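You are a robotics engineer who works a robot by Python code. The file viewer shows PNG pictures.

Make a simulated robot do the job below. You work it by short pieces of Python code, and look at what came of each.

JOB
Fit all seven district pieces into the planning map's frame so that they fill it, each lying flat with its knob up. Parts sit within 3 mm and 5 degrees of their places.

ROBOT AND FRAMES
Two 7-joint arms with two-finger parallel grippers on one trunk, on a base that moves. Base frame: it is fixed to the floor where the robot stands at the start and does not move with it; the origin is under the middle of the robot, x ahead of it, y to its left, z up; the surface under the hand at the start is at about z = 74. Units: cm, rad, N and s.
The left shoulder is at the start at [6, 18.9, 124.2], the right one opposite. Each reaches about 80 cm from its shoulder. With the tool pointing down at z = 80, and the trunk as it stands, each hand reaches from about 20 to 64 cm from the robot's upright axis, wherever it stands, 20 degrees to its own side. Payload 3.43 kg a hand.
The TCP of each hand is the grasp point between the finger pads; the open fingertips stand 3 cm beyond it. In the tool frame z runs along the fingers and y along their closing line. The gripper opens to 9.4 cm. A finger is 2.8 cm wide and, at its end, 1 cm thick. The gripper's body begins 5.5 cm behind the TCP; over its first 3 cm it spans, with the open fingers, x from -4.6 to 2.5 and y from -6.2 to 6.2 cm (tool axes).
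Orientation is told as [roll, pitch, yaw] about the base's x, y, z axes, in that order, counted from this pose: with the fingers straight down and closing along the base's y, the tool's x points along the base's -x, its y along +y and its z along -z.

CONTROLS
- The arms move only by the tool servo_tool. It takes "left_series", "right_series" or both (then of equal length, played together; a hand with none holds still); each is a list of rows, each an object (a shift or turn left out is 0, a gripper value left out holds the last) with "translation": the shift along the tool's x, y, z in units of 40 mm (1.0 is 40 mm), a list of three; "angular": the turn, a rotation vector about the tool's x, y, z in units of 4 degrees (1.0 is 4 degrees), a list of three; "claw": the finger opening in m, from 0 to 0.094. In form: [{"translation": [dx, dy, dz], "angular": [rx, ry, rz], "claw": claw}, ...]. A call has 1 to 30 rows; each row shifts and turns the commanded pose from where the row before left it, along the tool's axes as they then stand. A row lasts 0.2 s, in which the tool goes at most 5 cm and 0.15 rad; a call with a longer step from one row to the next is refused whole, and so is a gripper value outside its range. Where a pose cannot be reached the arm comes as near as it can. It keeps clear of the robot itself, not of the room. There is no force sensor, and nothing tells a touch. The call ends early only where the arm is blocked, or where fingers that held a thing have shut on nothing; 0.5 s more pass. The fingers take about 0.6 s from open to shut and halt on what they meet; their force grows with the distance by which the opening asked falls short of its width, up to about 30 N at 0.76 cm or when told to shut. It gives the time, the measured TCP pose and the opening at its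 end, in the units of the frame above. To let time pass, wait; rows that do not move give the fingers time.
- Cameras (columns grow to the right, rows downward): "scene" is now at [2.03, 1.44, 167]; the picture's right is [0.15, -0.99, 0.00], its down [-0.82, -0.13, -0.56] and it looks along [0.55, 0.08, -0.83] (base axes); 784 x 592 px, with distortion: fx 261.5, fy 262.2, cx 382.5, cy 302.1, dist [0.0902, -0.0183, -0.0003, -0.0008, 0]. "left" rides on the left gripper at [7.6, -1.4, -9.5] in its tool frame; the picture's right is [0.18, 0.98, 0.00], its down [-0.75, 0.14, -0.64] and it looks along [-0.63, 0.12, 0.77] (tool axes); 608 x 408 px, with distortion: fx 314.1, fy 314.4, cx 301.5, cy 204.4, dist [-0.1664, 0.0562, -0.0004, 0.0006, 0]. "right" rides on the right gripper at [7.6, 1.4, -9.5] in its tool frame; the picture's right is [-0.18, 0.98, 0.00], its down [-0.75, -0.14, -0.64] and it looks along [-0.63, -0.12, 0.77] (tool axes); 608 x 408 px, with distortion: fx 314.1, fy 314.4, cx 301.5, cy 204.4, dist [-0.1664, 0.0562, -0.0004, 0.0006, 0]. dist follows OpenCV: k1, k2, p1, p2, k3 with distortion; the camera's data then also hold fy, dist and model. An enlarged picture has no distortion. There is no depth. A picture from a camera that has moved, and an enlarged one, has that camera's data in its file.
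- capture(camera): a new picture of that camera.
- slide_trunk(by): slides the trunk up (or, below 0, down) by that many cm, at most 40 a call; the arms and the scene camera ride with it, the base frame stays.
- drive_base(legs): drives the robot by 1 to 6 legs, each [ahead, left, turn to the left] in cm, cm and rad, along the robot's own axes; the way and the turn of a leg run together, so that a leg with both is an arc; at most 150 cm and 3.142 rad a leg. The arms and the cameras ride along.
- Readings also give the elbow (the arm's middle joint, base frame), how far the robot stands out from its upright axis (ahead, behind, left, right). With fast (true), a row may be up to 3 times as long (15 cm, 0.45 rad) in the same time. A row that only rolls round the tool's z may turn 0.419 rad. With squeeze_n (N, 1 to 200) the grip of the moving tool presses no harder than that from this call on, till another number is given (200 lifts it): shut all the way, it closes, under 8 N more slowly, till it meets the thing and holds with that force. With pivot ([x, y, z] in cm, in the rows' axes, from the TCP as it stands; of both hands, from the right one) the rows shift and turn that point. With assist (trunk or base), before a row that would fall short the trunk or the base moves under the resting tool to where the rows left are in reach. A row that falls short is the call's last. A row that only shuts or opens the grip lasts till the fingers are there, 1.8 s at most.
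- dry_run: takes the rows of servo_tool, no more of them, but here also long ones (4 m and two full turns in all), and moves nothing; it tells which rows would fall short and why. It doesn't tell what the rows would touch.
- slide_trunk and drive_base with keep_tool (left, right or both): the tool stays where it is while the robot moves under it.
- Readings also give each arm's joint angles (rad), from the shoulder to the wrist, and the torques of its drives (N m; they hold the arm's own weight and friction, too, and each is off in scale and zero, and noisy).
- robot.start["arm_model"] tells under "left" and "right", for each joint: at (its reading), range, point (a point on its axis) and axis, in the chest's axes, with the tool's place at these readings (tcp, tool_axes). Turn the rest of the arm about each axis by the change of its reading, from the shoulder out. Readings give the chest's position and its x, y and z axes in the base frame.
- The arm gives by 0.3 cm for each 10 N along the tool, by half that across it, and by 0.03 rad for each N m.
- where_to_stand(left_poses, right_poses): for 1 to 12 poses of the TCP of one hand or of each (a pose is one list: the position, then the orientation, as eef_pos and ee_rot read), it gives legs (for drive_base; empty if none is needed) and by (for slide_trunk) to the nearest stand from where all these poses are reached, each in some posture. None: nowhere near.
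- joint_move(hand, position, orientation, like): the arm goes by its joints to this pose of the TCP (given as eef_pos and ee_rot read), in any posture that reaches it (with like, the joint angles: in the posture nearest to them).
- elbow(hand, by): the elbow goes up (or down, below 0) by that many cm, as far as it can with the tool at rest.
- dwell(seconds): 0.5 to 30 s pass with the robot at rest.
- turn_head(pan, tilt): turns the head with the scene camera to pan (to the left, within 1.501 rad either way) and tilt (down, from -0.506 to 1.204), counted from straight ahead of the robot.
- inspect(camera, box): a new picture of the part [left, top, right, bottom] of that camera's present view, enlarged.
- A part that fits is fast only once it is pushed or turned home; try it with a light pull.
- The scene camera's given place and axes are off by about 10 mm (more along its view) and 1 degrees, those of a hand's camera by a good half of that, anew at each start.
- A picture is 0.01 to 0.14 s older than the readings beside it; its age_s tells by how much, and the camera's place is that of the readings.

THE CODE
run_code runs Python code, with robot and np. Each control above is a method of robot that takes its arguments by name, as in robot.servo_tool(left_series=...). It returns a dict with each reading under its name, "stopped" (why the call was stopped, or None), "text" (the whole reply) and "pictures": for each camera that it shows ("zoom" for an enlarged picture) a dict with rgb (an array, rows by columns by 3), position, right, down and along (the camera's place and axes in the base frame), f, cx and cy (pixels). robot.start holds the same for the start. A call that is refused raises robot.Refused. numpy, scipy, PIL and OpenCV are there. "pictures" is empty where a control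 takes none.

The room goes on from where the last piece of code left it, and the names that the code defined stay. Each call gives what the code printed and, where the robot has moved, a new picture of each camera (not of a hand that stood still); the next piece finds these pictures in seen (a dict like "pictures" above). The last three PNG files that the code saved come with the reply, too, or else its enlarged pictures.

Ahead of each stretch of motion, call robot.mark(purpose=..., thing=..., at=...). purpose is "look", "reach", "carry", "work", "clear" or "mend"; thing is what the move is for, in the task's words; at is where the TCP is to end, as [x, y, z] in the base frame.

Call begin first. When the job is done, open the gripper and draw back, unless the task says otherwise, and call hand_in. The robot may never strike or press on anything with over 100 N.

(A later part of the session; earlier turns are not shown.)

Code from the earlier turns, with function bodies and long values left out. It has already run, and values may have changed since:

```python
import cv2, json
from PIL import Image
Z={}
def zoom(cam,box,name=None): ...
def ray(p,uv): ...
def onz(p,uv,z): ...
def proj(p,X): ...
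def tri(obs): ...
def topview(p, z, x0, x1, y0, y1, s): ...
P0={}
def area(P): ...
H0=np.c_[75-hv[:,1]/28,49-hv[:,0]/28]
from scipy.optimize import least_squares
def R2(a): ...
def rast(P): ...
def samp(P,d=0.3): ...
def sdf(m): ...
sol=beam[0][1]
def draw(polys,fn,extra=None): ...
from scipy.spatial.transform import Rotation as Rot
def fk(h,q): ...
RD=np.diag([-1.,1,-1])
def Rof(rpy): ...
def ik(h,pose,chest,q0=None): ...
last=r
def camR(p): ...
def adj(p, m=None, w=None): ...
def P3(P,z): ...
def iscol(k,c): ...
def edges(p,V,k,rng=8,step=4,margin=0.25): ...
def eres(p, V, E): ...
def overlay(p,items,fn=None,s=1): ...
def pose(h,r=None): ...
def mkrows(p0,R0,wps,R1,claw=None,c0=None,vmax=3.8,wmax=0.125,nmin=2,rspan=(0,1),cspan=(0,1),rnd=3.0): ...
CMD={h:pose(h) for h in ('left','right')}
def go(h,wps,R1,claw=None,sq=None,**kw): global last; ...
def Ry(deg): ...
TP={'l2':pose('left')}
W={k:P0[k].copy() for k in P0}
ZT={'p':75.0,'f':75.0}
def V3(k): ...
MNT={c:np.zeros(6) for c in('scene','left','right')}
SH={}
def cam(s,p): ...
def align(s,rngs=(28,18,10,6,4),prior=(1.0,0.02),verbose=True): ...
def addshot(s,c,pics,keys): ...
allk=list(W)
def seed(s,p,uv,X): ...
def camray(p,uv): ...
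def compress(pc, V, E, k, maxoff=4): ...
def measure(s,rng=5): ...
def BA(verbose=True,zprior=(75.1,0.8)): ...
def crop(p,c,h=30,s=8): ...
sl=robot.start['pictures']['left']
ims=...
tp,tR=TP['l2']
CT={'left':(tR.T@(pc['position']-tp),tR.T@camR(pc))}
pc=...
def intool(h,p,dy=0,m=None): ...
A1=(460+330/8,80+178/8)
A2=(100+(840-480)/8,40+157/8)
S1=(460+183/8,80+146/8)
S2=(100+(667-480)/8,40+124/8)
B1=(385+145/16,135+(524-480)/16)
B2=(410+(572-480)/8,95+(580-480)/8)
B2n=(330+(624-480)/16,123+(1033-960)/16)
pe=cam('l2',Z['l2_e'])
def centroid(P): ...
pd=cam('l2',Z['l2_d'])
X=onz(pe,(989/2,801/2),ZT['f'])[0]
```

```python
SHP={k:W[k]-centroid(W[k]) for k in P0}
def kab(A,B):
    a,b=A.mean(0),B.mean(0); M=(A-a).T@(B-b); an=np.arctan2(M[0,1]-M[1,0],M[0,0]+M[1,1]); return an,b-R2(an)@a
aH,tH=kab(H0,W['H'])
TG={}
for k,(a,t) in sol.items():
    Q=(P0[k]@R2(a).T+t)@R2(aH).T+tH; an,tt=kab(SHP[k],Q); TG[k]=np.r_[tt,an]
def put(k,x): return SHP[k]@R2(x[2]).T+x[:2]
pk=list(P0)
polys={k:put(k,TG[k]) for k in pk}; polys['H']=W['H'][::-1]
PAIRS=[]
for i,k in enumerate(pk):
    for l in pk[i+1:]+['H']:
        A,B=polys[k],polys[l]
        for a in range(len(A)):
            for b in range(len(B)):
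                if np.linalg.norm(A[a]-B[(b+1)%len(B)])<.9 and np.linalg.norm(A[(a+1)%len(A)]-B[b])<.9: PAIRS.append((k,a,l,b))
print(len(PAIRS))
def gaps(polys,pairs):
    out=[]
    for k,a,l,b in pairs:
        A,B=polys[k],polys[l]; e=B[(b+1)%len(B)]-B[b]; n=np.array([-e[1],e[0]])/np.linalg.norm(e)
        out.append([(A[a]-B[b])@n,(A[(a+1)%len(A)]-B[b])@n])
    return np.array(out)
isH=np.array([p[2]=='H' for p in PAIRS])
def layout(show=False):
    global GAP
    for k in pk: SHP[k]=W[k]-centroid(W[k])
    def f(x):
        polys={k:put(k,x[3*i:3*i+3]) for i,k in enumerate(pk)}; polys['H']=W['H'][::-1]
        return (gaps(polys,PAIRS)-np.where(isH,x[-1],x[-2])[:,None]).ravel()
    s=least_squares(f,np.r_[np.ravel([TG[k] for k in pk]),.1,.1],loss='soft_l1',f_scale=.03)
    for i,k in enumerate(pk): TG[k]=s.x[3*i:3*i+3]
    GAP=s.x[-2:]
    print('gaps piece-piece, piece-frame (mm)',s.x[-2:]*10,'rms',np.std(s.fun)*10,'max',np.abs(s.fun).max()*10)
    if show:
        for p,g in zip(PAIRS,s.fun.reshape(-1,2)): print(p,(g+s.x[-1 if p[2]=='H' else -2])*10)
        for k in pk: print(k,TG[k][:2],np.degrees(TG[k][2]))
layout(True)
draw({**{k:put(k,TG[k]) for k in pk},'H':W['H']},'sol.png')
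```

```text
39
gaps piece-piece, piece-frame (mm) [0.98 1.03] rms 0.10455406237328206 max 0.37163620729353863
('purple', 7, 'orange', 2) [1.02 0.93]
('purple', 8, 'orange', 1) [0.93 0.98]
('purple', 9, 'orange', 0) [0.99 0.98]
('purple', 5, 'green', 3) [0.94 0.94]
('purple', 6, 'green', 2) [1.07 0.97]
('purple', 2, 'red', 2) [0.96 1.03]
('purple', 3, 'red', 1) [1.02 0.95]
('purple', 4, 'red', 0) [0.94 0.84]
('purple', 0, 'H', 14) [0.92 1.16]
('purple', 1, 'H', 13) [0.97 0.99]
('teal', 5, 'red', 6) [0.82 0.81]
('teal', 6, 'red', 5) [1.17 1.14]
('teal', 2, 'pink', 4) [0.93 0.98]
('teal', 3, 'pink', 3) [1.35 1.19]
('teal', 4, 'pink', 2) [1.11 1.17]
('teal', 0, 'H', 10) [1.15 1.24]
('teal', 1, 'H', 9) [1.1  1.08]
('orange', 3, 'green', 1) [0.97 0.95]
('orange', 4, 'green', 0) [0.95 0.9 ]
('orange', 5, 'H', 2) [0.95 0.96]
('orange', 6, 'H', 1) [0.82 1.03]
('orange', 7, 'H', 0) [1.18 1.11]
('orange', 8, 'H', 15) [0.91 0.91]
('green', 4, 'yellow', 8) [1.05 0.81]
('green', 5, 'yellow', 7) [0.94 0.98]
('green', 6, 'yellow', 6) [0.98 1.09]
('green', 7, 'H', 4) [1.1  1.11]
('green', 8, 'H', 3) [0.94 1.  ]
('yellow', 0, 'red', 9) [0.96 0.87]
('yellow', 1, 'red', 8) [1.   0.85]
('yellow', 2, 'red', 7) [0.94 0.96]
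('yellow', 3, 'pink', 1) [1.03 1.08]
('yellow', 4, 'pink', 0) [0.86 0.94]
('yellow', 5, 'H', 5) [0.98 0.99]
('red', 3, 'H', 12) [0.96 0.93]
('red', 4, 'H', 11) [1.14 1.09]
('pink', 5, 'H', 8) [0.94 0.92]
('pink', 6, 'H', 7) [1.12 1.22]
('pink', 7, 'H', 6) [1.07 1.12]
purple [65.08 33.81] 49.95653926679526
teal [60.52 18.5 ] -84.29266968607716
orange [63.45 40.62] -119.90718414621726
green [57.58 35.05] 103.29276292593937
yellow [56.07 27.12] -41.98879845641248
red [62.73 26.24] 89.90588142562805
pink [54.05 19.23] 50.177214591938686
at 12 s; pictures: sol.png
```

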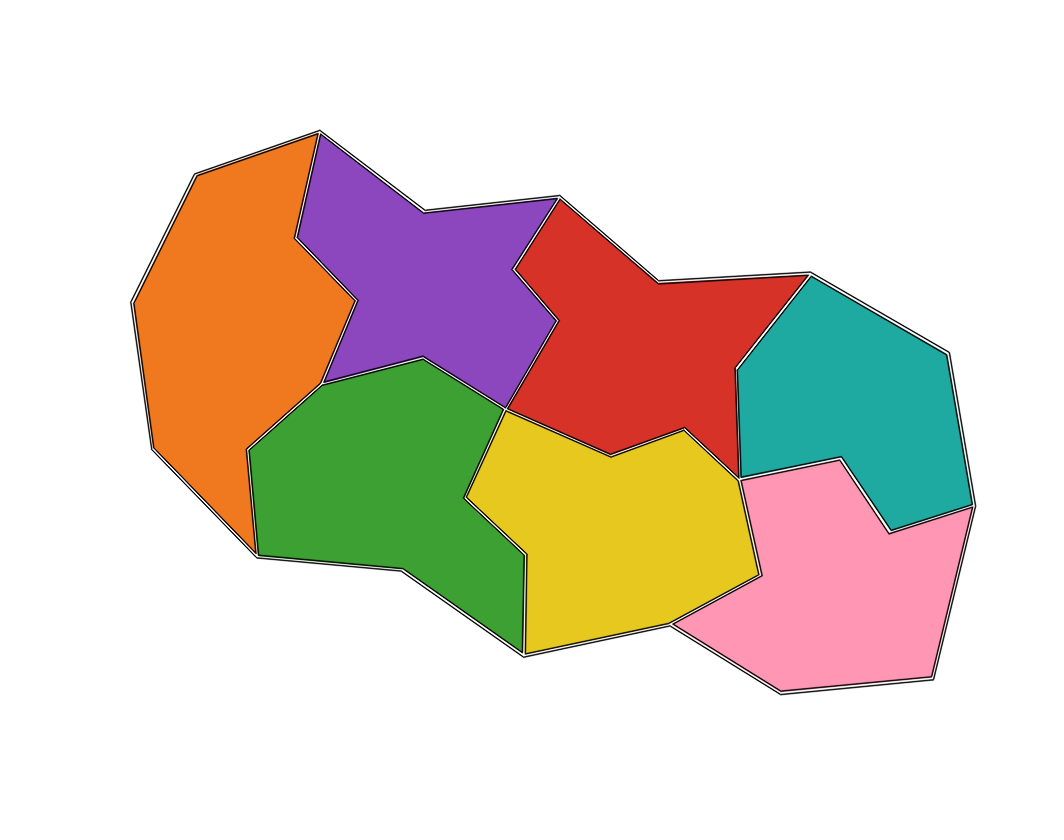

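```python
KN={'green':np.array([61.92,28.84])-centroid(W['green'])}
r=go('left',[[61.9,28.9,84],[61.92,28.9,80.3]],Ry(-45),vmax=3)
def hpics(h):
    return [zoom(h,b) for b in ([0,0,230,260],[380,0,608,290],[130,0,440,208],[130,90,440,298])]
pics=hpics('left')
addshot('l3','left',pics,allk); align('l3'); measure('l3'); BA(3)
print('knob in tool',(lambda c,X: CT['left'][0]+CT['left'][1]@(MNT['left'][:3]+Rot.from_rotvec(MNT['left'][3:]).as_matrix()@camR(c).T@(X-c['position'])))(cam('l3',pics[0]),np.r_[centroid(W['green'])+KN['green'],ZT['p']]))
ims=[overlay(cam('l3',p),[(V3(k),None) for k in allk]) for p in pics]
Image.fromarray(np.vstack([np.hstack(ims[i:i+2]) for i in(0,2)])).save('t1.png')
```

```text
5 rows; stopped None t 13.6 pos [61.84 28.87 80.28] err [-0.08 -0.03 -0.02] rot err deg [0.2  0.28 0.02] open 4.03 chest [12.26, 29.27, 124.19]
l3 n 750 med 0.26 w [0.09 0.05 0.06] [ 0.1  -0.15  0.05]
zp 75.70+-0.34 zf 75.51 xy sd [0.25 0.26] frame [73.41 46.15 72.98 12.15 46.95 12.62 47.47 46.61]
scene [0.01 0.85 0.83] [ 0.55  0.35 -0.22] sd [0.19 0.25 0.28] [0.1  0.14 0.17]
left [0.54 0.53 0.01] [-0.18  0.17  0.21] sd [0.21 0.23 0.31] [0.09 0.12 0.15]
right [ 0.24 -0.54 -0.26] [ 0.11 -0.04  0.02] sd [0.18 0.23 0.27] [0.11 0.14 0.15]
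l1 36 rms 0.23 [-0.01 -0.01  0.03] [-0.08  0.01 -0.01]
l2 96 rms 0.44 [-0.02 -0.02 -0.04] [-0.01  0.04 -0.02]
l3 102 rms 0.47 [0.04 0.02 0.01] [ 0.07 -0.09  0.03]
knob in tool [-0.17  0.06  4.52]
at 14 s; pictures: scene, left, t1.png
```

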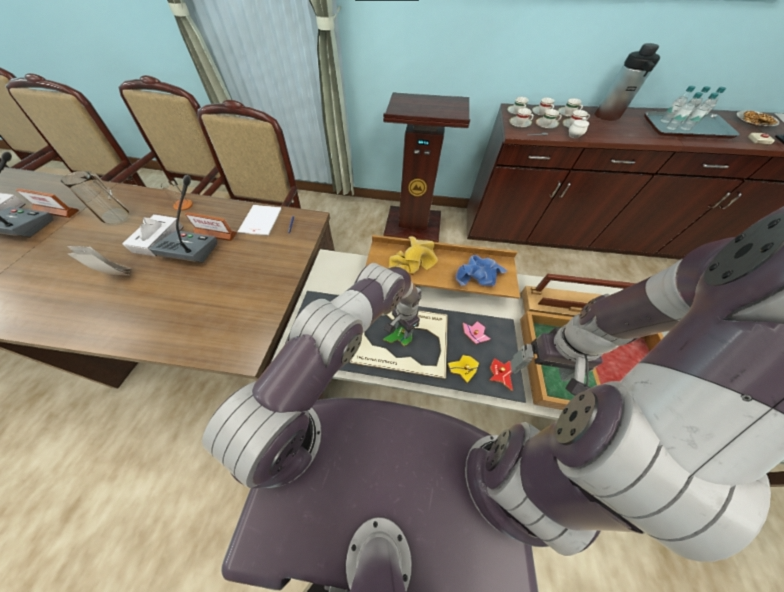

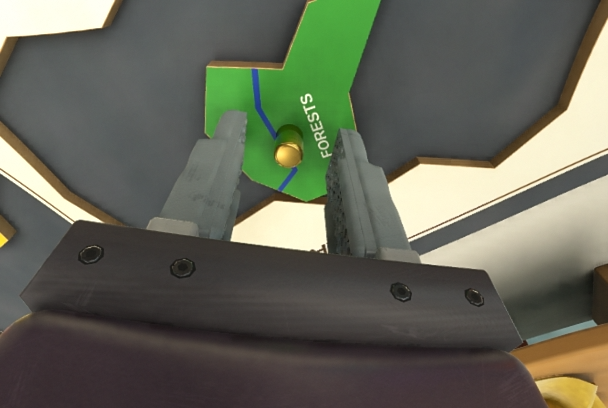

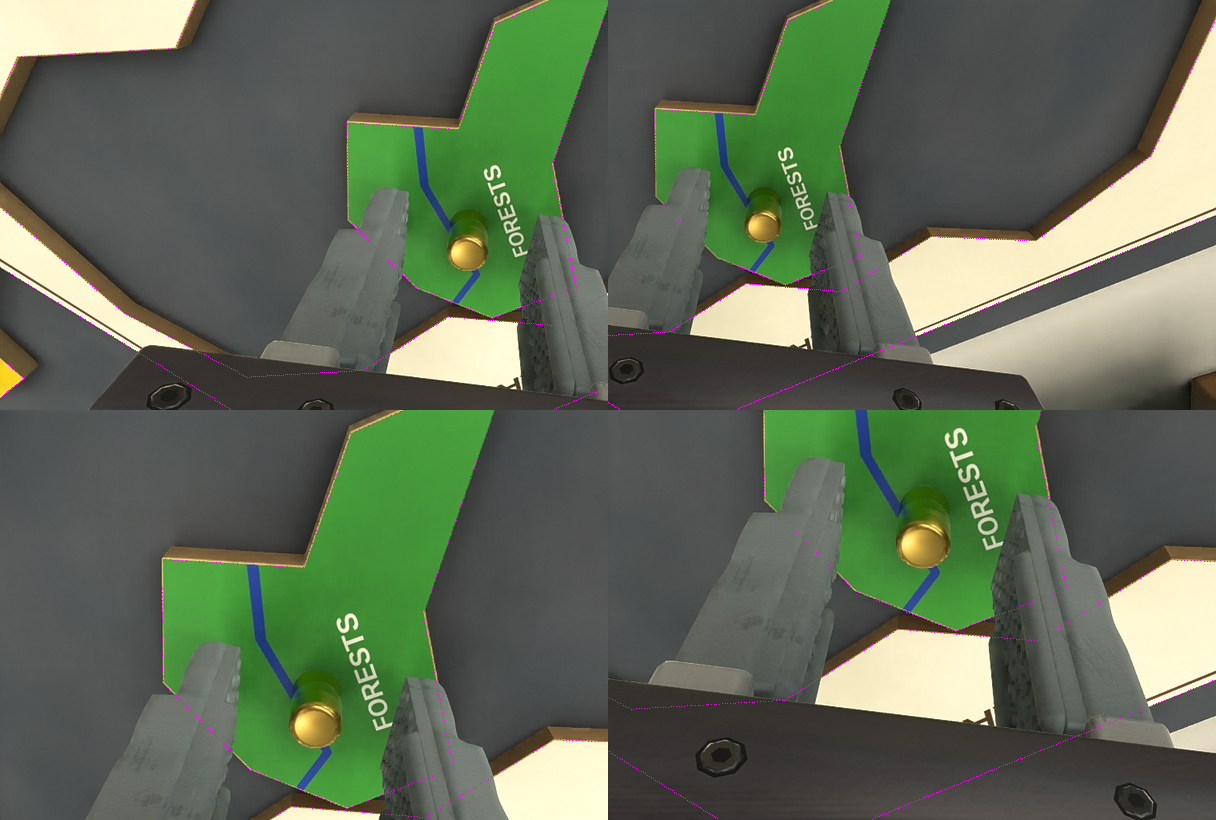

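```python
def HE(h):
    t,R=CT[h]; return t+R@MNT[h][:3], R@Rot.from_rotvec(MNT[h][3:]).as_matrix()
def toolpose(s):
    h=SH[s]['cam']; c=cam(s,SH[s]['pics'][0]); t,R=HE(h); Rt=camR(c)@R.T; return c['position']-Rt@t,Rt
def fcentre(h):
    p,a,b=FING[h]; X=onz(intool(h,p),[a,b],3); return X.mean(0)-[1.42,0,0]
FING={'left':(Z['l2_f'],A2,B2)}
def rerr(R,R1): return np.degrees(Rot.from_matrix(R@R1.T).as_rotvec())
tp,tR=toolpose('l3'); print(tp,rerr(tR,CMD['left'][1]),fcentre('left'))
c=cam('l3',pics[3]); print('knob',onz(c,[(897-608,543-410),(950-608,545-410)],ZT['p']+1.85).mean(0),centroid(W['green'])+KN['green'])
def grasp_cmd(h,s,kxy,gap=0.3):
    tp,tR=toolpose(s); e=rerr(tR,CMD[h][1]); 
    zz=tR[:,2]; ax=np.cross(zz,[0,0,-1]); dR=Rot.from_rotvec(ax).as_matrix()
    want=np.r_[kxy,ZT['p']+gap]-dR@tR@fcentre(h)
    return CMD[h][0]+want-tp, dR@CMD[h][1]
print(grasp_cmd('left','l3',centroid(W['green'])+KN['green'])[0])
```

```text
[61.79 28.9  80.22] [0.24 0.3  0.13] [0.01 0.01 3.  ]
knob [61.95 28.82 77.55] [61.93 28.84]
[62.06 28.82 79.08]
at 14 s; pictures: none, as the robot has not moved
```

```python
def run(h,segs,sq=None):
    """segs: list of ('m',wps,R,kw) moves or ('c',claw) grip rows, played in one call"""
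    global last
    p0,R0=CMD[h]; rows=[]
    for s in segs:
        if s[0]=='c': rows.append({'claw':s[1]})
        else:
            rows+=mkrows(p0,R0,s[1],s[2],**(s[3] if len(s)>3 else {})); p0,R0=np.array(s[1][-1],float),s[2]
    a={h+'_series':rows}
    if sq: a['squeeze_n']=sq
    r=robot.servo_tool(**a); last=r; CMD[h]=(p0,R0); p,R=pose(h)
    print(len(rows),'rows; stopped',r['stopped'],'t',r['t'],'pos',p,'err',p-p0,'rot err',rerr(R,R0),'open',r[h+'_opening'],'q',r[h+'_joint angles'],'tq',r[h+'_joint torques'])
    return r
gp,gR=grasp_cmd('left','l3',np.array([61.94,28.83]))
r=run('left',[('m',[gp],gR),('c',0.0)],sq=25)
pics=hpics('left')
addshot('l4','left',pics,[k for k in allk if k!='green']); align('l4',rngs=(10,6,4)); measure('l4')
tp,tR=toolpose('l4'); print(tp,tp-CMD['left'][0],rerr(tR,CMD['left'][1]))
```

```text
3 rows; stopped None t 15.7 pos [61.99 29.07 79.27] err [-0.08  0.26  0.19] rot err [0.45 0.18 0.02] open 1.32 q [-0.41, 1.407, 0.293, 0.908, -0.002, 0.531, -0.372] tq [-0.06, -14.68, -9.1, -1.47, -0.26, 0.15, -0.12]
l4 n 243 med 0.07 w [-0.17 -0.07 -0.04] [ 0.01 -0.17  0.08]
[61.93 28.87 79.07] [-0.14  0.06 -0.01] [0.33 0.28 0.11]
at 16 s; pictures: scene, left, 037_zoom.png, 038_zoom.png, 039_zoom.png
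```

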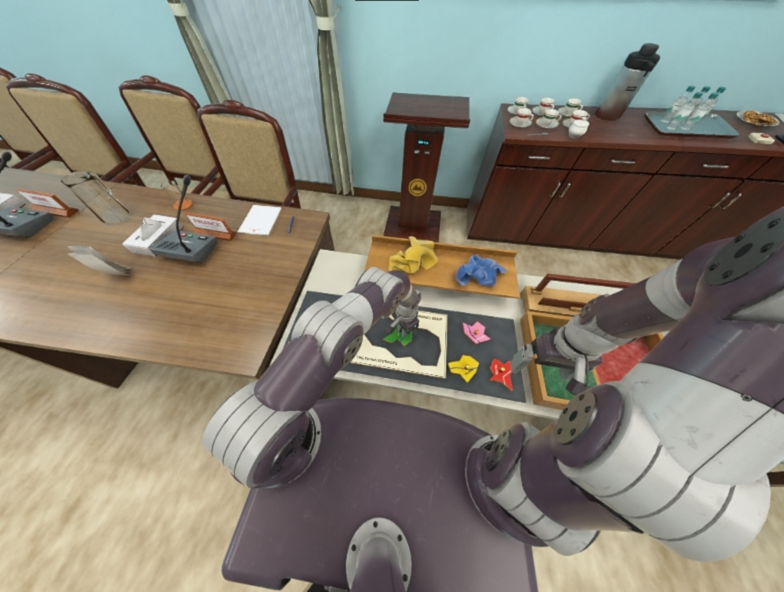

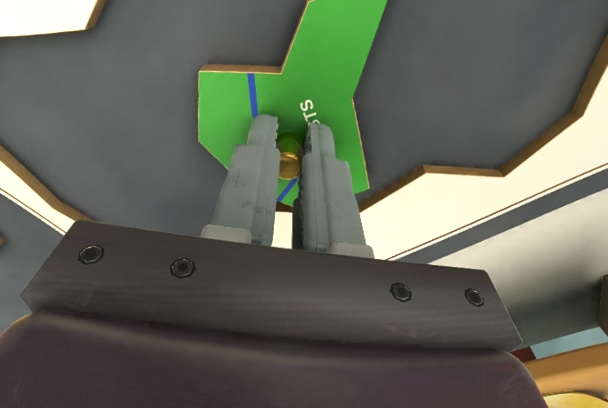

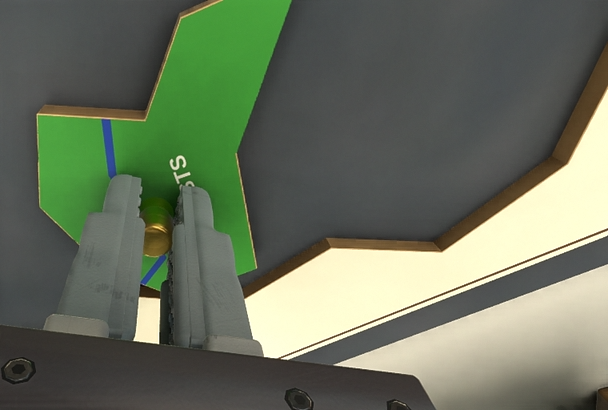

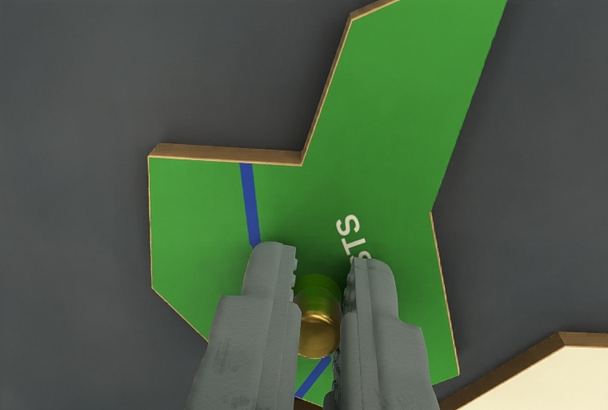

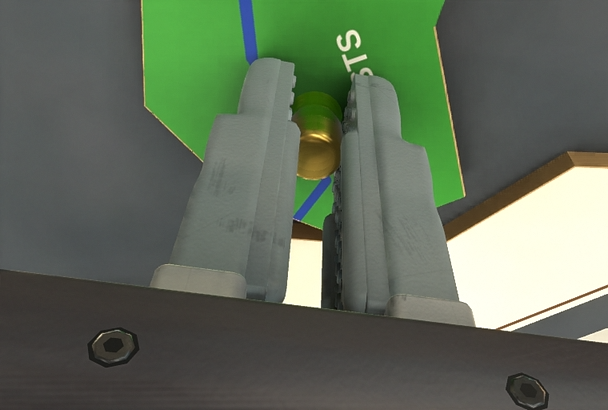

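```python
def pV(k,t,R): return P3(SHP[k],0)@R.T+t
def fitpiece(s,k,t,R,rngs=(20,10,5,4),flat=False,verbose=True,tsig=0.03):
    cs=[cam(s,p) for p in SH[s]['pics']]; t0,R0=np.array(t,float),R.copy(); x=np.zeros(6)
    sig=np.array([1,1,.002,1e-4,1e-4,.2]) if flat else np.array([1,1,.5,tsig,tsig,.2])
    def V(x): return pV(k,t0+x[:3],Rot.from_rotvec(x[3:]).as_matrix()@R0)
    for rg in rngs:
        Es=[(c,edges(c,V(x),k,rng=rg,step=4)) for c in cs]
        f=lambda x: np.concatenate([eres(c,V(x),E) for c,E in Es]+[x/sig])
        so=least_squares(f,x,loss='cauchy',f_scale=max(rg/5,.6),x_scale=np.minimum(sig,[1,1,1,.1,.1,.1])); x=so.x
    t,R=t0+x[:3],Rot.from_rotvec(x[3:]).as_matrix()@R0
    if verbose: print(k,'n',len(so.fun),'med',np.median(np.abs(so.fun)).round(2),'pos',t.round(3).tolist(),'rpy',Rot.from_matrix(R).as_euler('xyz',degrees=True))
    return t,R
def Rz(a): return Rot.from_rotvec([0,0,a]).as_matrix()
HELD={}
def hold(s,k,t,R):
    tp,tR=toolpose(s); HELD[k]=(tR.T@(t-tp),tR.T@R); print('in tool',HELD[k][0],Rot.from_matrix(RD@HELD[k][1]).as_euler('xyz',degrees=True))
def heldpose(s,k):
    tp,tR=toolpose(s); return tp+tR@HELD[k][0],tR@HELD[k][1]
def toolfor(k,x,dz):
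    R=Rz(x[2])@HELD[k][1].T; return np.r_[x[:2],ZT['p']+dz]-R@HELD[k][0],R
t,R=fitpiece('l4','green',np.r_[centroid(W['green']),ZT['p']],np.eye(3)); print(centroid(W['green']),ZT); hold('l4','green',t,R)
layout()
tp,tR=toolfor('green',TG['green'],1.4); print(tp,Rot.from_matrix(tR@RD).as_euler('xyz',degrees=True))
assert abs(t[2]-ZT['p'])<0.2
robot.mark(purpose='carry',thing='green district piece (Forests)',at=(tp-[0,0,1.4]).tolist())
p0=CMD['left'][0]
r=run('left',[('m',[p0+[-0.15,0.15,2.6],tp+[0,0,1.6],tp],tR,dict(rspan=(0.13,0.9),rnd=1.2,wmax=0.14))])
PL={}
NS=[4]
def shot(h,keys=None,rngs=(20,10,6,4)):
    NS[0]+=1; s=h[0]+str(NS[0]); addshot(s,h,hpics(h),keys if keys is not None else [k for k in allk if k not in HELD]); align(s,rngs=rngs); measure(s)
    tp,tR=toolpose(s); print(s,'tool',tp,'-cmd',tp-CMD[h][0],rerr(tR,CMD[h][1])); return s
def show(s,extra=[],fn='t1.png'):
    ims=[overlay(cam(s,p),[(V3(k),None) for k in SH[s]['keys']]+[(V,None) for V in extra]) for p in SH[s]['pics']]
    Image.fromarray(np.vstack([np.hstack(ims[i:i+2]) for i in(0,2)])).save(fn)
s=shot('left'); t,R=fitpiece(s,'green',*heldpose(s,'green')); hold(s,'green',t,R); print('target',TG['green'][:2],np.degrees(TG['green'][2])); show(s,[pV('green',t,R)])
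```

```text
green n 603 med 0.28 pos [61.455, 29.577, 75.636] rpy [-0.27  0.25 -0.37]
[61.41 29.57] {'p': np.float64(75.69844517289947), 'f': np.float64(75.51120038986237)}
in tool [0.83 0.17 3.43] [-0.35  0.26 44.52]
gaps piece-piece, piece-frame (mm) [0.99 1.07] rms 0.11814035109957408 max 0.3724955162738962
[58.19 35.68 80.53] [ 0.44  0.06 58.78]
24 rows; stopped None t 20.6 pos [58.19 35.74 80.58] err [0.   0.06 0.05] rot err [-0.08  0.08 -0.05] open 1.32 q [-0.295, 1.169, 0.476, 1.176, 0.003, 0.328, 1.321] tq [0.17, -13.64, -8.29, -0.74, -0.26, -0.02, -0.1]
l5 n 300 med 0.73 w [ 0.45 -0.67 -0.31] [1.53 0.63 1.17]
l5 tool [58.41 35.58 80.27] -cmd [ 0.23 -0.1  -0.26] [1.44 0.77 1.32]
green n 598 med 0.18 pos [57.762, 35.029, 76.846] rpy [  0.25  -1.58 104.81]
in tool [0.85 0.18 3.42] [-0.5   0.27 44.72]
target [57.59 35.06] 103.29643415192
at 21 s; pictures: scene, left, t1.png
```

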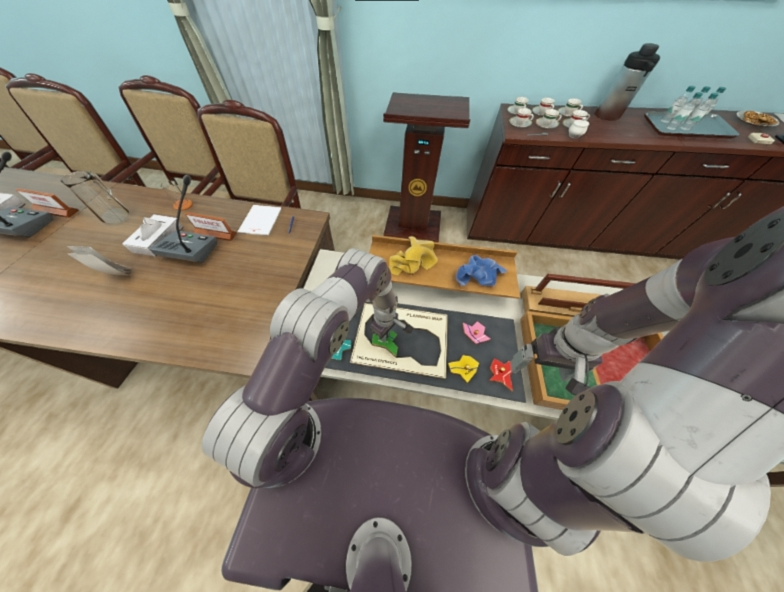

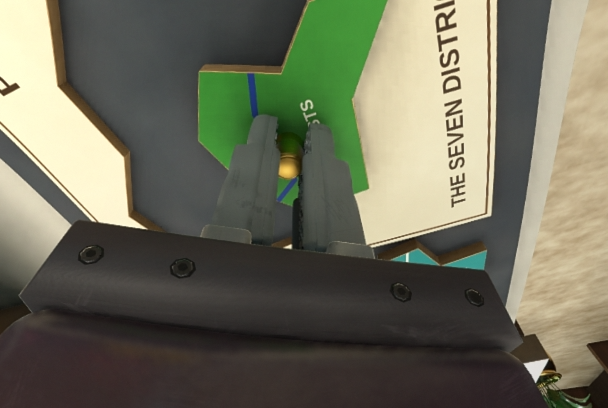

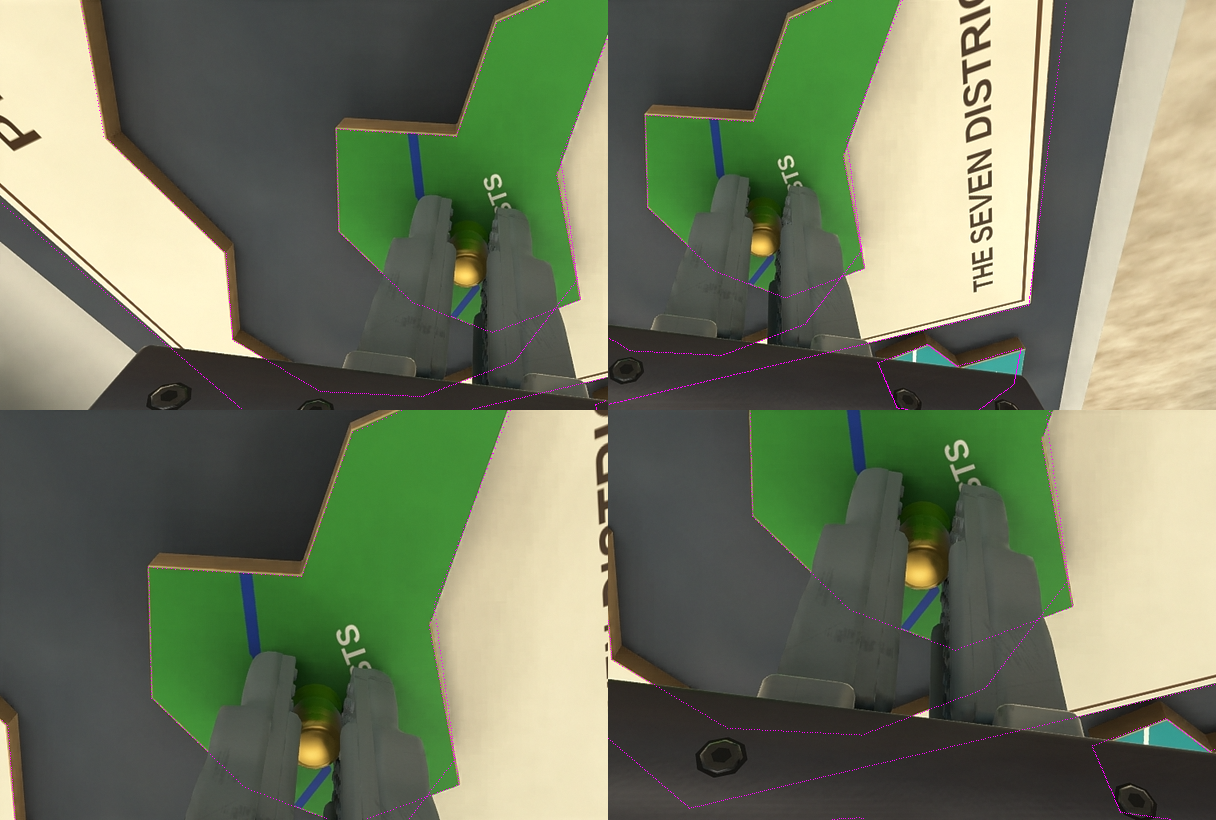

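```python
_edges=edges
def edges(p,V,k,**kw):
    E=_edges(p,V,k,**kw)
    if len(E)==0: return E
    u=np.clip(np.round(E[:,1]).astype(int),0,p['rgb'].shape[1]-1);v=np.clip(np.round(E[:,2]).astype(int),0,p['rgb'].shape[0]-1)
    ok=np.ones(len(E),bool)
    for name,m in p.get('masks',{}).items():
        if name!=k: ok&=m[v,u]==0
    if k=='H':
        for kk,a,l,b in PAIRS:
            if l=='H' and kk in p.get('placed',()):
                i=(14-b)%16; A,B=V[i],V[(i+1)%16]; e=(B-A)[:2]; n=np.array([e[1],-e[0]])*-np.sign(area(V[:,:2]))/np.linalg.norm(e)
                dd=p['position']-(A+B)/2
                if dd[:2]@n/dd[2]>0.05: ok&=E[:,0]!=i
    return E[ok]
def boxmask(m,pc,X):
    uv=proj(pc,X); cv2.fillConvexPoly(m,cv2.convexHull(np.round(np.clip(uv,-5000,5000)).astype(np.int32)),1)
def mkmasks(h,p,opening,held):
    pc=intool(h,p); ms={}; m=np.zeros(p['rgb'].shape[:2],np.uint8)
    bx=lambda xs,ys,zs: np.array([[x,y,z] for x in xs for y in ys for z in zs],float)
    for sg in(-1,1):
        o=opening/2
        boxmask(m,pc,bx((-1.45,1.45),(sg*o,sg*(o+1.1)),(3,-3)))
        boxmask(m,pc,bx((-1.45,1.5),(sg*(o-.05),sg*(o+1.65)),(1.1,-3.5)))
    raw=robot.start['pictures'][h]; ln=[(0,285),(75,220),(300,243),(492,256),(530,345),(608,400),(608,407),(0,407)] if h=='left' else [(0,407),(60,395),(100,315),(300,296),(495,272),(545,360),(608,407)]
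    d=camray(raw,samp(np.array(ln,float),10)); uv=d[:,:2]/d[:,2:]*p['f']+[p['cx'],p['cy']]; cv2.fillPoly(m,[np.round(uv).astype(np.int32)],1)
    ms['grip']=cv2.dilate(m,np.ones((13,13),np.uint8))
    if held:
        m=np.zeros_like(m); t,R=HELD[held]; A=pV(held,t,R); B=A-R[:,2]*1.0
        cv2.fillPoly(m,[np.round(proj(pc,A)).astype(np.int32)],1)
        for i in range(len(A)): boxmask(m,pc,np.array([A[i],A[i-1],B[i],B[i-1]]))
        ms[held]=cv2.dilate(m,np.ones((15,15),np.uint8))
    p['masks']=ms; p['placed']=tuple(PL)
for s_,o,hd in(('l2',4.03,None),('l3',4.03,None),('l4',1.32,'green'),('l5',1.32,'green')):
    for p in SH[s_]['pics']: mkmasks('left',p,o,hd)
SH['l5']['w'][:]=0; align('l5',rngs=(20,10,6,4))
for s_ in('l2','l3','l4','l5'): measure(s_)
import inspect as _i
def BA(verbose=True,zprior=(75.7,0.15)):
    ks=list(W); off=dict(zip(ks,np.r_[0,np.cumsum([len(W[k]) for k in ks])])); nv=sum(len(W[k]) for k in ks)
    ss=[s for s in SH if 'obs' in SH[s] and not SH[s].get('skip')]; cs=list(MNT)
    si=[];ia=[];ib=[];D=[];wt=[]
    for j,s in enumerate(ss):
        for k,i,q,w in SH[s]['obs']:
            si.append(j);ia.append(off[k]+i);ib.append(off[k]+(i+1)%len(W[k]));D.append(q);wt.append(w)
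    si,ia,ib,D,wt=map(np.array,(si,ia,ib,D,wt))
    isf=np.concatenate([np.full(len(W[k]),k in 'HF') for k in ks])
    R0=np.array([camR(SH[s]['pics'][0]) for s in ss]); t0=np.array([SH[s]['pics'][0]['position'] for s in ss]); ci=np.array([cs.index(SH[s]['cam']) for s in ss])
    msig=np.array([[.7,.7,1.3,.012,.012,.012],[.4,.4,.6,.007,.007,.007],[.4,.4,.6,.007,.007,.007]])
    wsig=np.array([([.3,.3,.12,.002,.002,.004] if s in('s0','r0','l0') else [.1,.1,.1,.002,.002,.002]) for s in ss])
    x0=np.r_[np.vstack([W[k] for k in ks]).ravel(),ZT['p'],ZT['f'],np.ravel([MNT[c] for c in cs]),np.ravel([SH[s]['w'] for s in ss])]
    def un(x): return x[:2*nv].reshape(-1,2),x[2*nv],x[2*nv+1],x[2*nv+2:2*nv+20].reshape(3,6),x[2*nv+20:].reshape(-1,6)
    def f(x):
        v,zp,zf,m,w=un(x); V=np.c_[v,np.where(isf,zf,zp)]
        t=t0+np.einsum('nij,nj->ni',R0,m[ci,:3])+w[:,:3]
        R=Rot.from_rotvec(w[:,3:].copy()).as_matrix()@R0@Rot.from_rotvec(m[ci,3:]).as_matrix()
        N=np.cross(V[ia]-t[si],V[ib]-t[si]); N/=np.linalg.norm(N,axis=1,keepdims=True)
        e=np.sum(np.einsum('nij,nj->ni',R[si],D)*N,1)*wt
        return np.r_[e,(m/msig).ravel(),(w/wsig).ravel(),(zp-zprior[0])/zprior[1],(x[:2*nv]-x0[:2*nv])/30]
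    x=x0.copy(); ne=len(si)
    for it in range(8):
        r=f(x); J=np.array([(f(x+1e-6*np.eye(1,len(x),i)[0])-r)/1e-6 for i in range(len(x))]).T
        ww=np.ones(len(r)); ww[:ne]=1/np.sqrt(1+(r[:ne]/(1.5 if it>0 else 5))**2)
        A=J*ww[:,None]; dx=-np.linalg.solve(A.T@A,A.T@(r*ww)); x=x+dx
        if it>2 and np.abs(dx).max()<2e-3: break
    C=np.sqrt(np.diag(np.linalg.inv(A.T@A))); v,zp,zf,m,w=un(x); sv,szp,szf,sm,sw=un(C); r=f(x)
    for k in ks: W[k]=v[off[k]:off[k]+len(W[k])].copy()
    ZT['p'],ZT['f']=zp,zf
    for i,c in enumerate(cs): MNT[c]=m[i].copy()
    for i,s in enumerate(ss): SH[s]['w']=w[i].copy()
    print('zp %.2f+-%.2f zf %.2f'%(zp,szp,zf),'xy sd',sv[off['H']],'frame',W['F'].ravel(),np.linalg.norm(np.roll(W['F'],-1,0)-W['F'],axis=1))
    for i,c in enumerate(cs): print(c,m[i,:3],np.degrees(m[i,3:]),'sd',sm[i,:3],np.degrees(sm[i,3:]))
    if verbose:
        for i,s in list(enumerate(ss))[(-verbose if verbose is not True else 0):]: print(s,(si==i).sum(),'rms',np.sqrt(np.mean(r[:ne][si==i]**2)).round(2),w[i,:3],np.degrees(w[i,3:]))
BA(); layout(); print(fcentre('left'))
t,R=fitpiece('l5','green',*heldpose('l5','green')); hold('l5','green',t,R); print('target',TG['green'][:2],np.degrees(TG['green'][2])); show('l5',[pV('green',t,R)])
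tp,tR=toolpose('l5'); print(tp-CMD['left'][0],rerr(tR,CMD['left'][1]))
ps=zoom('scene',[338,292,468,390]); Image.fromarray(ps['rgb']).save('t2.png')
```

```text
l5 n 192 med 0.05 w [-0.12 -0.06  0.03] [-0.07  0.04 -0.03]
zp 75.71+-0.14 zf 75.53 xy sd [0.09 0.09] frame [73.45 46.24 73.02 12.23 47.04 12.66 47.49 46.65] [34.01 25.98 33.99 25.96]
scene [0.06 0.82 0.82] [ 0.57  0.28 -0.3 ] sd [0.2  0.19 0.24] [0.11 0.13 0.14]
left [ 0.57  0.53 -0.03] [-0.16  0.26  0.14] sd [0.08 0.11 0.12] [0.08 0.09 0.11]
right [ 0.26 -0.46 -0.18] [ 0.1   0.01 -0.06] sd [0.14 0.16 0.18] [0.11 0.13 0.13]
s0 240 rms 0.31 [-0.02 -0.08  0.  ] [ 0.02 -0.01  0.01]
s1 250 rms 0.33 [-0.01  0.01 -0.02] [-0.03 -0.01 -0.  ]
r0 134 rms 0.28 [-0.03 -0.07 -0.08] [-0.06  0.02  0.05]
r1 132 rms 0.28 [-0.02  0.03  0.04] [ 0.06 -0.02 -0.01]
l0 36 rms 1.08 [-0.07  0.13  0.02] [ 0.01 -0.03  0.01]
l1 36 rms 0.2 [-0.01 -0.02  0.06] [-0.08  0.02 -0.01]
l2 96 rms 0.46 [ 0.03 -0.01 -0.05] [-0.02  0.03 -0.03]
l3 98 rms 0.52 [0.1  0.04 0.01] [ 0.06 -0.09  0.02]
l4 34 rms 0.28 [-0.06 -0.03 -0.03] [-0.   -0.02  0.02]
l5 16 rms 0.22 [-0.01 -0.01  0.01] [-0.02  0.04 -0.01]
gaps piece-piece, piece-frame (mm) [0.97 1.07] rms 0.1177766263676465 max 0.35493434748988795
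[0.04 0.05 3.  ]
green n 564 med 0.18 pos [57.516, 35.275, 77.042] rpy [  0.04   0.14 103.63]
in tool [0.88 0.22 3.41] [-0.52  0.34 44.71]
target [57.63 35.13] 103.28415541713692
[ 0.01  0.24 -0.08] [-0.11  0.18  0.14]
at 21 s; pictures: t1.png, t2.png
```

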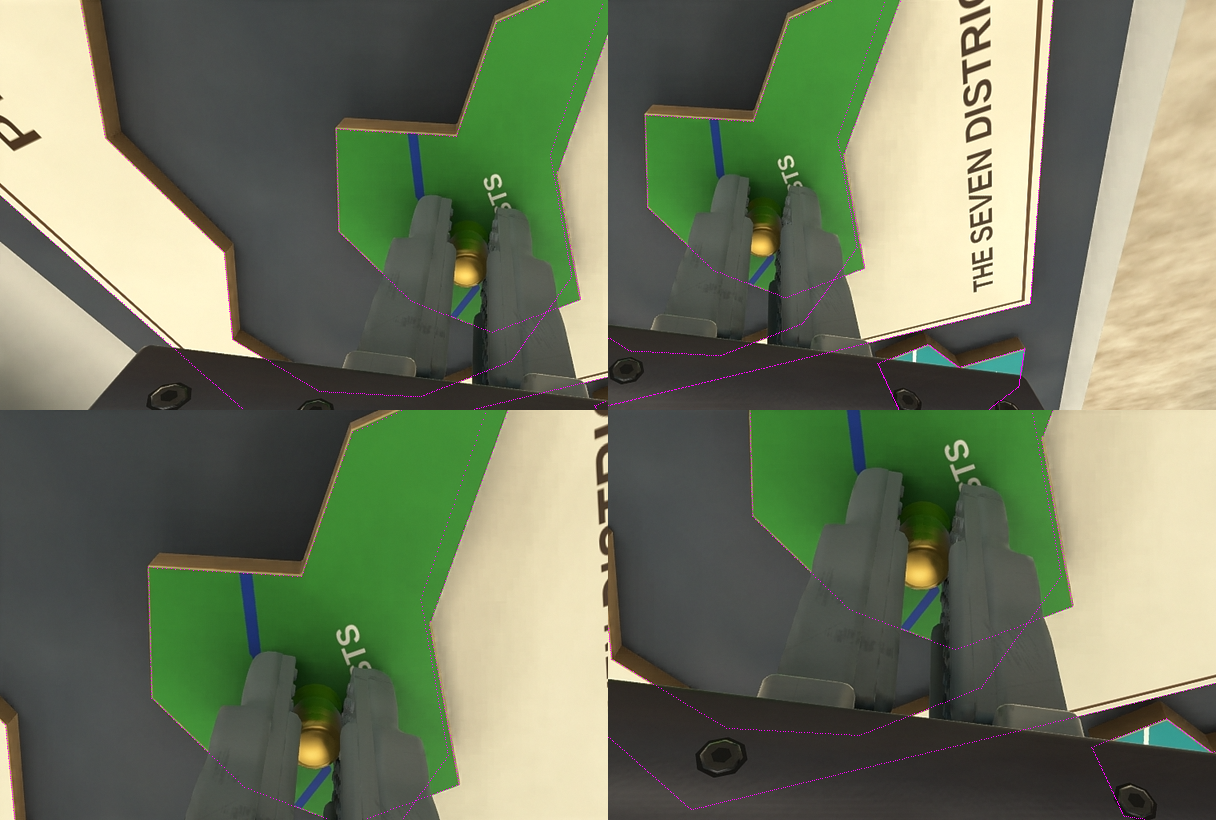

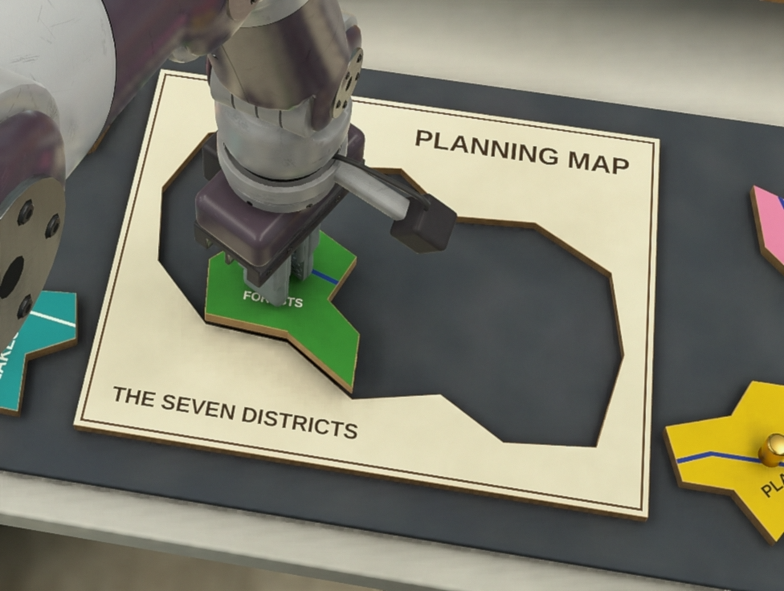

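```python
def fitpiece(ss,k,t,R,rngs=(14,8,5,4),flat=False,verbose=True,tsig=0.02):
    if isinstance(ss,str): ss=[ss]
    cs=[(cam(s,p),j) for j,s in enumerate(ss) for p in SH[s]['pics']]; t0,R0=np.array(t,float),R.copy(); x=np.zeros(6+len(ss))
    sig=np.r_[[1,1,.002,1e-4,1e-4,.2] if flat else [1,1,.5,tsig,tsig,.2],[0.012]*len(ss)]
    def V(x): return pV(k,t0+x[:3],Rot.from_rotvec(x[3:6]).as_matrix()@R0)
    for rg in rngs:
        Es=[(c,edges(c,V(x),k,rng=min(rg,6) if c['f']>1200 and c['rgb'].shape[1]>700 else rg,step=3)) for c,j in cs]
        f=lambda x: np.concatenate([eres(c,V(x),E) for c,E in Es]+[x/sig])
        x=least_squares(f,x,loss='cauchy',f_scale=max(rg/5,.6),x_scale=np.minimum(sig,1)).x
    ob=[(c,j,o) for (c,j),(_,E) in zip(cs,Es) for o in compress(c,V(x),E,k,maxoff=3)]
    if len(ob)<6: print(k,'too few edges'); return t0,R0
    C=np.array([c['position'] for c,j,o in ob]); D=np.array([camR(c)@o[2] for c,j,o in ob]); I=np.array([o[1] for c,j,o in ob]); Jx=np.array([j for c,j,o in ob]); w=np.array([o[3] for c,j,o in ob])
    cnt=np.array([np.sum((I==i)&(Jx==j))/2 for i,j in zip(I,Jx)]); w=w/np.sqrt(cnt)
    def f(x):
        v=V(x); A=v[I];B=np.roll(v,-1,0)[I]; e=B-A; n=np.c_[-e[:,1],e[:,0],0*I]/np.linalg.norm(e,axis=1,keepdims=True)*x[6:][Jx][:,None]
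        N=np.cross(A+n-C,B+n-C); N/=np.linalg.norm(N,axis=1,keepdims=True)
        return np.r_[np.sum(N*D,1)*w,x/sig]
    so=least_squares(f,x,loss='soft_l1',f_scale=1.5,x_scale=np.minimum(sig,1)); x=so.x; sd=np.sqrt(np.diag(np.linalg.inv(so.jac.T@so.jac)))
    t,R=t0+x[:3],Rot.from_rotvec(x[3:6]).as_matrix()@R0
    if verbose: print(k,ss,'n',np.bincount(Jx),'rms',np.sqrt(np.mean(so.fun**2)).round(2),'off target mm',(t-np.r_[TG[k][:2],ZT['p']])*10,'deg',rerr(R,Rz(TG[k][2])),'bias',x[6:]*10,'sd',sd[:3]*10,np.degrees(sd[3:6]))
    return t,R
def shot(h,held=None,rngs=(16,10,6,4)):
    NS[0]+=1; s=h[0]+str(NS[0]); pics=hpics(h)
    for p in pics: mkmasks(h,p,last[h+'_opening'],held)
    addshot(s,h,pics,[k for k in allk if k not in HELD and k!=held]); align(s,rngs=rngs,prior=(0.1,0.002)); measure(s)
    tp,tR=toolpose(s); print(s,'tool',tp,'-cmd',tp-CMD[h][0],rerr(tR,CMD[h][1])); SH[s]['cmd']=CMD[h]; return s
def sshot(k=None,t=None,R=None,box=[338,292,468,390]):
    NS[0]+=1; s='s'+str(NS[0]); p=zoom('scene',box); p['placed']=tuple(PL)
    addshot(s,'scene',[p],[q for q in allk if q not in HELD])
    if k:
        pc=cam(s,p); m=np.zeros(p['rgb'].shape[:2],np.uint8); A=pV(k,t,R); B=A-R[:,2]
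        cv2.fillPoly(m,[np.round(proj(pc,A)).astype(np.int32)],1)
        for i in range(len(A)): boxmask(m,pc,np.array([A[i],A[i-1],B[i],B[i-1]]))
        p['masks']={k:cv2.dilate(m,np.ones((15,15),np.uint8))}
    align(s,rngs=(10,6,4),prior=(0.1,0.002)); measure(s); return s
s='l5'; s2=sshot('green',t,R)
fitpiece(s,'green',t,R); fitpiece(s2,'green',t,R); t,R=fitpiece([s,s2],'green',t,R); hold(s,'green',t,R)
_=fitpiece('l4','green',*heldpose('l4','green')); hold('l4','green',*_); hold(s,'green',t,R)
```

```text
s6 n 433 med 0.1 w [ 0.01  0.01 -0.01] [-0.03  0.   -0.01]
green ['l5'] n [54] rms 0.27 off target mm [-1.29  1.22 13.84] deg [-0.1   0.25  0.41] bias [-0.1] sd [0.11 0.21 0.51] [0.28 0.5  0.11]
green ['s6'] n [16] rms 0.78 off target mm [-0.93  1.24 14.25] deg [0.5  0.58 0.84] bias [0.02] sd [1.52 0.23 3.05] [0.71 0.67 0.29]
green ['l5', 's6'] n [54 16] rms 0.58 off target mm [-1.26  1.05 14.49] deg [-0.02  1.    0.49] bias [-0.18  0.05] sd [0.1  0.12 0.26] [0.26 0.32 0.1 ]
in tool [0.93 0.21 3.28] [ 0.43 -0.01 44.85]
green ['l4'] n [54] rms 0.3 off target mm [ 38.56 -54.31   0.22] deg [  -0.41    0.18 -103.47] bias [-0.13] sd [0.19 0.15 0.53] [0.48 0.32 0.11]
in tool [0.92 0.21 3.32] [-0.16  0.24 44.76]
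in tool [0.93 0.21 3.28] [ 0.43 -0.01 44.85]
at 21 s; pictures: 048_zoom.png
```

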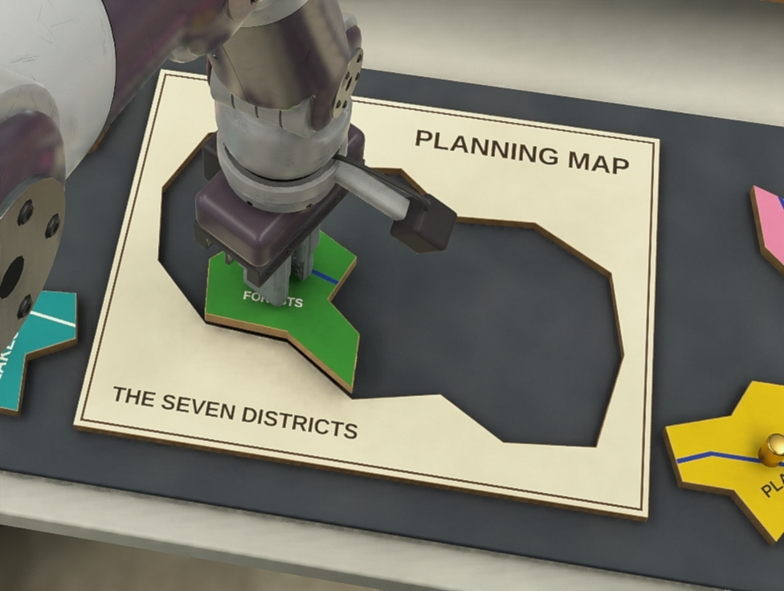

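```python
def corr(h,s,k,t,R,x,dz,tilt=0.0):
    """command that brings the piece from the measured (t,R) to plane pose x at dz above its seat"""
    tp,tR=toolpose(s); rv=Rot.from_matrix(Rz(x[2])@R.T).as_rotvec(); rv[:2]*=tilt; dR=Rot.from_rotvec(rv).as_matrix()
    want=np.r_[x[:2],ZT['p']+dz]+dR@(tp-t)
    return CMD[h][0]+want-tp,dR@CMD[h][1]
t4,R4=fitpiece('l4','green',np.r_[centroid(W['green']),ZT['p']],np.eye(3),flat=True); hold('l4','green',t4,R4)
t,R=fitpiece([s,s2],'green',*heldpose(s,'green'),tsig=0.004); hold(s,'green',t,R)
x=TG['green']+[0.03,0,0]
p1,R1=corr('left',s,'green',t,R,x,1.1,tilt=.7); p2,_=corr('left',s,'green',t,R,x,0.35,tilt=.7)
r=run('left',[('m',[p1,p2],R1,dict(rspan=(0,0.4),nmin=4,rnd=0.15))])
def look(h,k,scene=True):
    s=shot(h,k); t,R=heldpose(s,k); t,R=fitpiece(s,k,t,R,tsig=0.004)
    if scene:
        s2=sshot(k,t,R); t,R=fitpiece([s,s2],k,*heldpose(s,k),tsig=0.004)
    tp,tR=toolpose(s); print('slip mm',(tR.T@(t-tp)-HELD[k][0])*10,rerr(tR.T@R,HELD[k][1]))
    return s,t,R
s,t,R=look('left','green')
```

```text
green ['l4'] n [54] rms 0.34 off target mm [ 38.66 -54.42   0.  ] deg [  -0.      0.   -103.45] bias [-0.08] sd [0.08 0.07 0.02] [0.01 0.01 0.11]
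in tool [0.9  0.21 3.35] [-0.06 -0.14 44.78]
green ['l5', 's6'] n [54 16] rms 0.6 off target mm [-1.3   1.03 14.5 ] deg [0.09 0.76 0.49] bias [-0.2   0.03] sd [0.09 0.12 0.25] [0.18 0.21 0.1 ]
in tool [0.93 0.21 3.28] [ 0.16 -0.07 44.85]
4 rows; stopped None t 21.6 pos [58.31 35.75 79.5 ] err [-0.01  0.18  0.07] rot err [0.05 0.29 0.1 ] open 1.32 q [-0.298, 1.208, 0.469, 1.145, -0.01, 0.321, 1.33] tq [0.01, -13.28, -8.8, -1.16, -0.28, 0.11, -0.11]
l7 n 171 med 0.03 w [-0.    0.03 -0.01] [0.02 0.01 0.  ]
l7 tool [58.34 35.79 79.38] -cmd [ 0.02  0.22 -0.05] [0.03 0.27 0.13]
green ['l7'] n [52] rms 0.52 off target mm [0.31 0.   3.64] deg [ 0.    0.34 -0.07] bias [-0.07] sd [0.12 0.19 0.41] [0.2  0.21 0.12]
s8 n 403 med 0.09 w [-0.    0.01 -0.01] [-0.02 -0.   -0.01]
green ['l7', 's8'] n [54 16] rms 0.59 off target mm [ 0.23 -0.19  4.15] deg [ 0.02  0.51 -0.01] bias [-0.18  0.07] sd [0.1  0.11 0.25] [0.19 0.21 0.1 ]
slip mm [ 0.11  0.07 -0.31] [-0.09  0.23 -0.  ]
at 22 s; pictures: scene, left, 052_zoom.png, 053_zoom.png, 054_zoom.png
```

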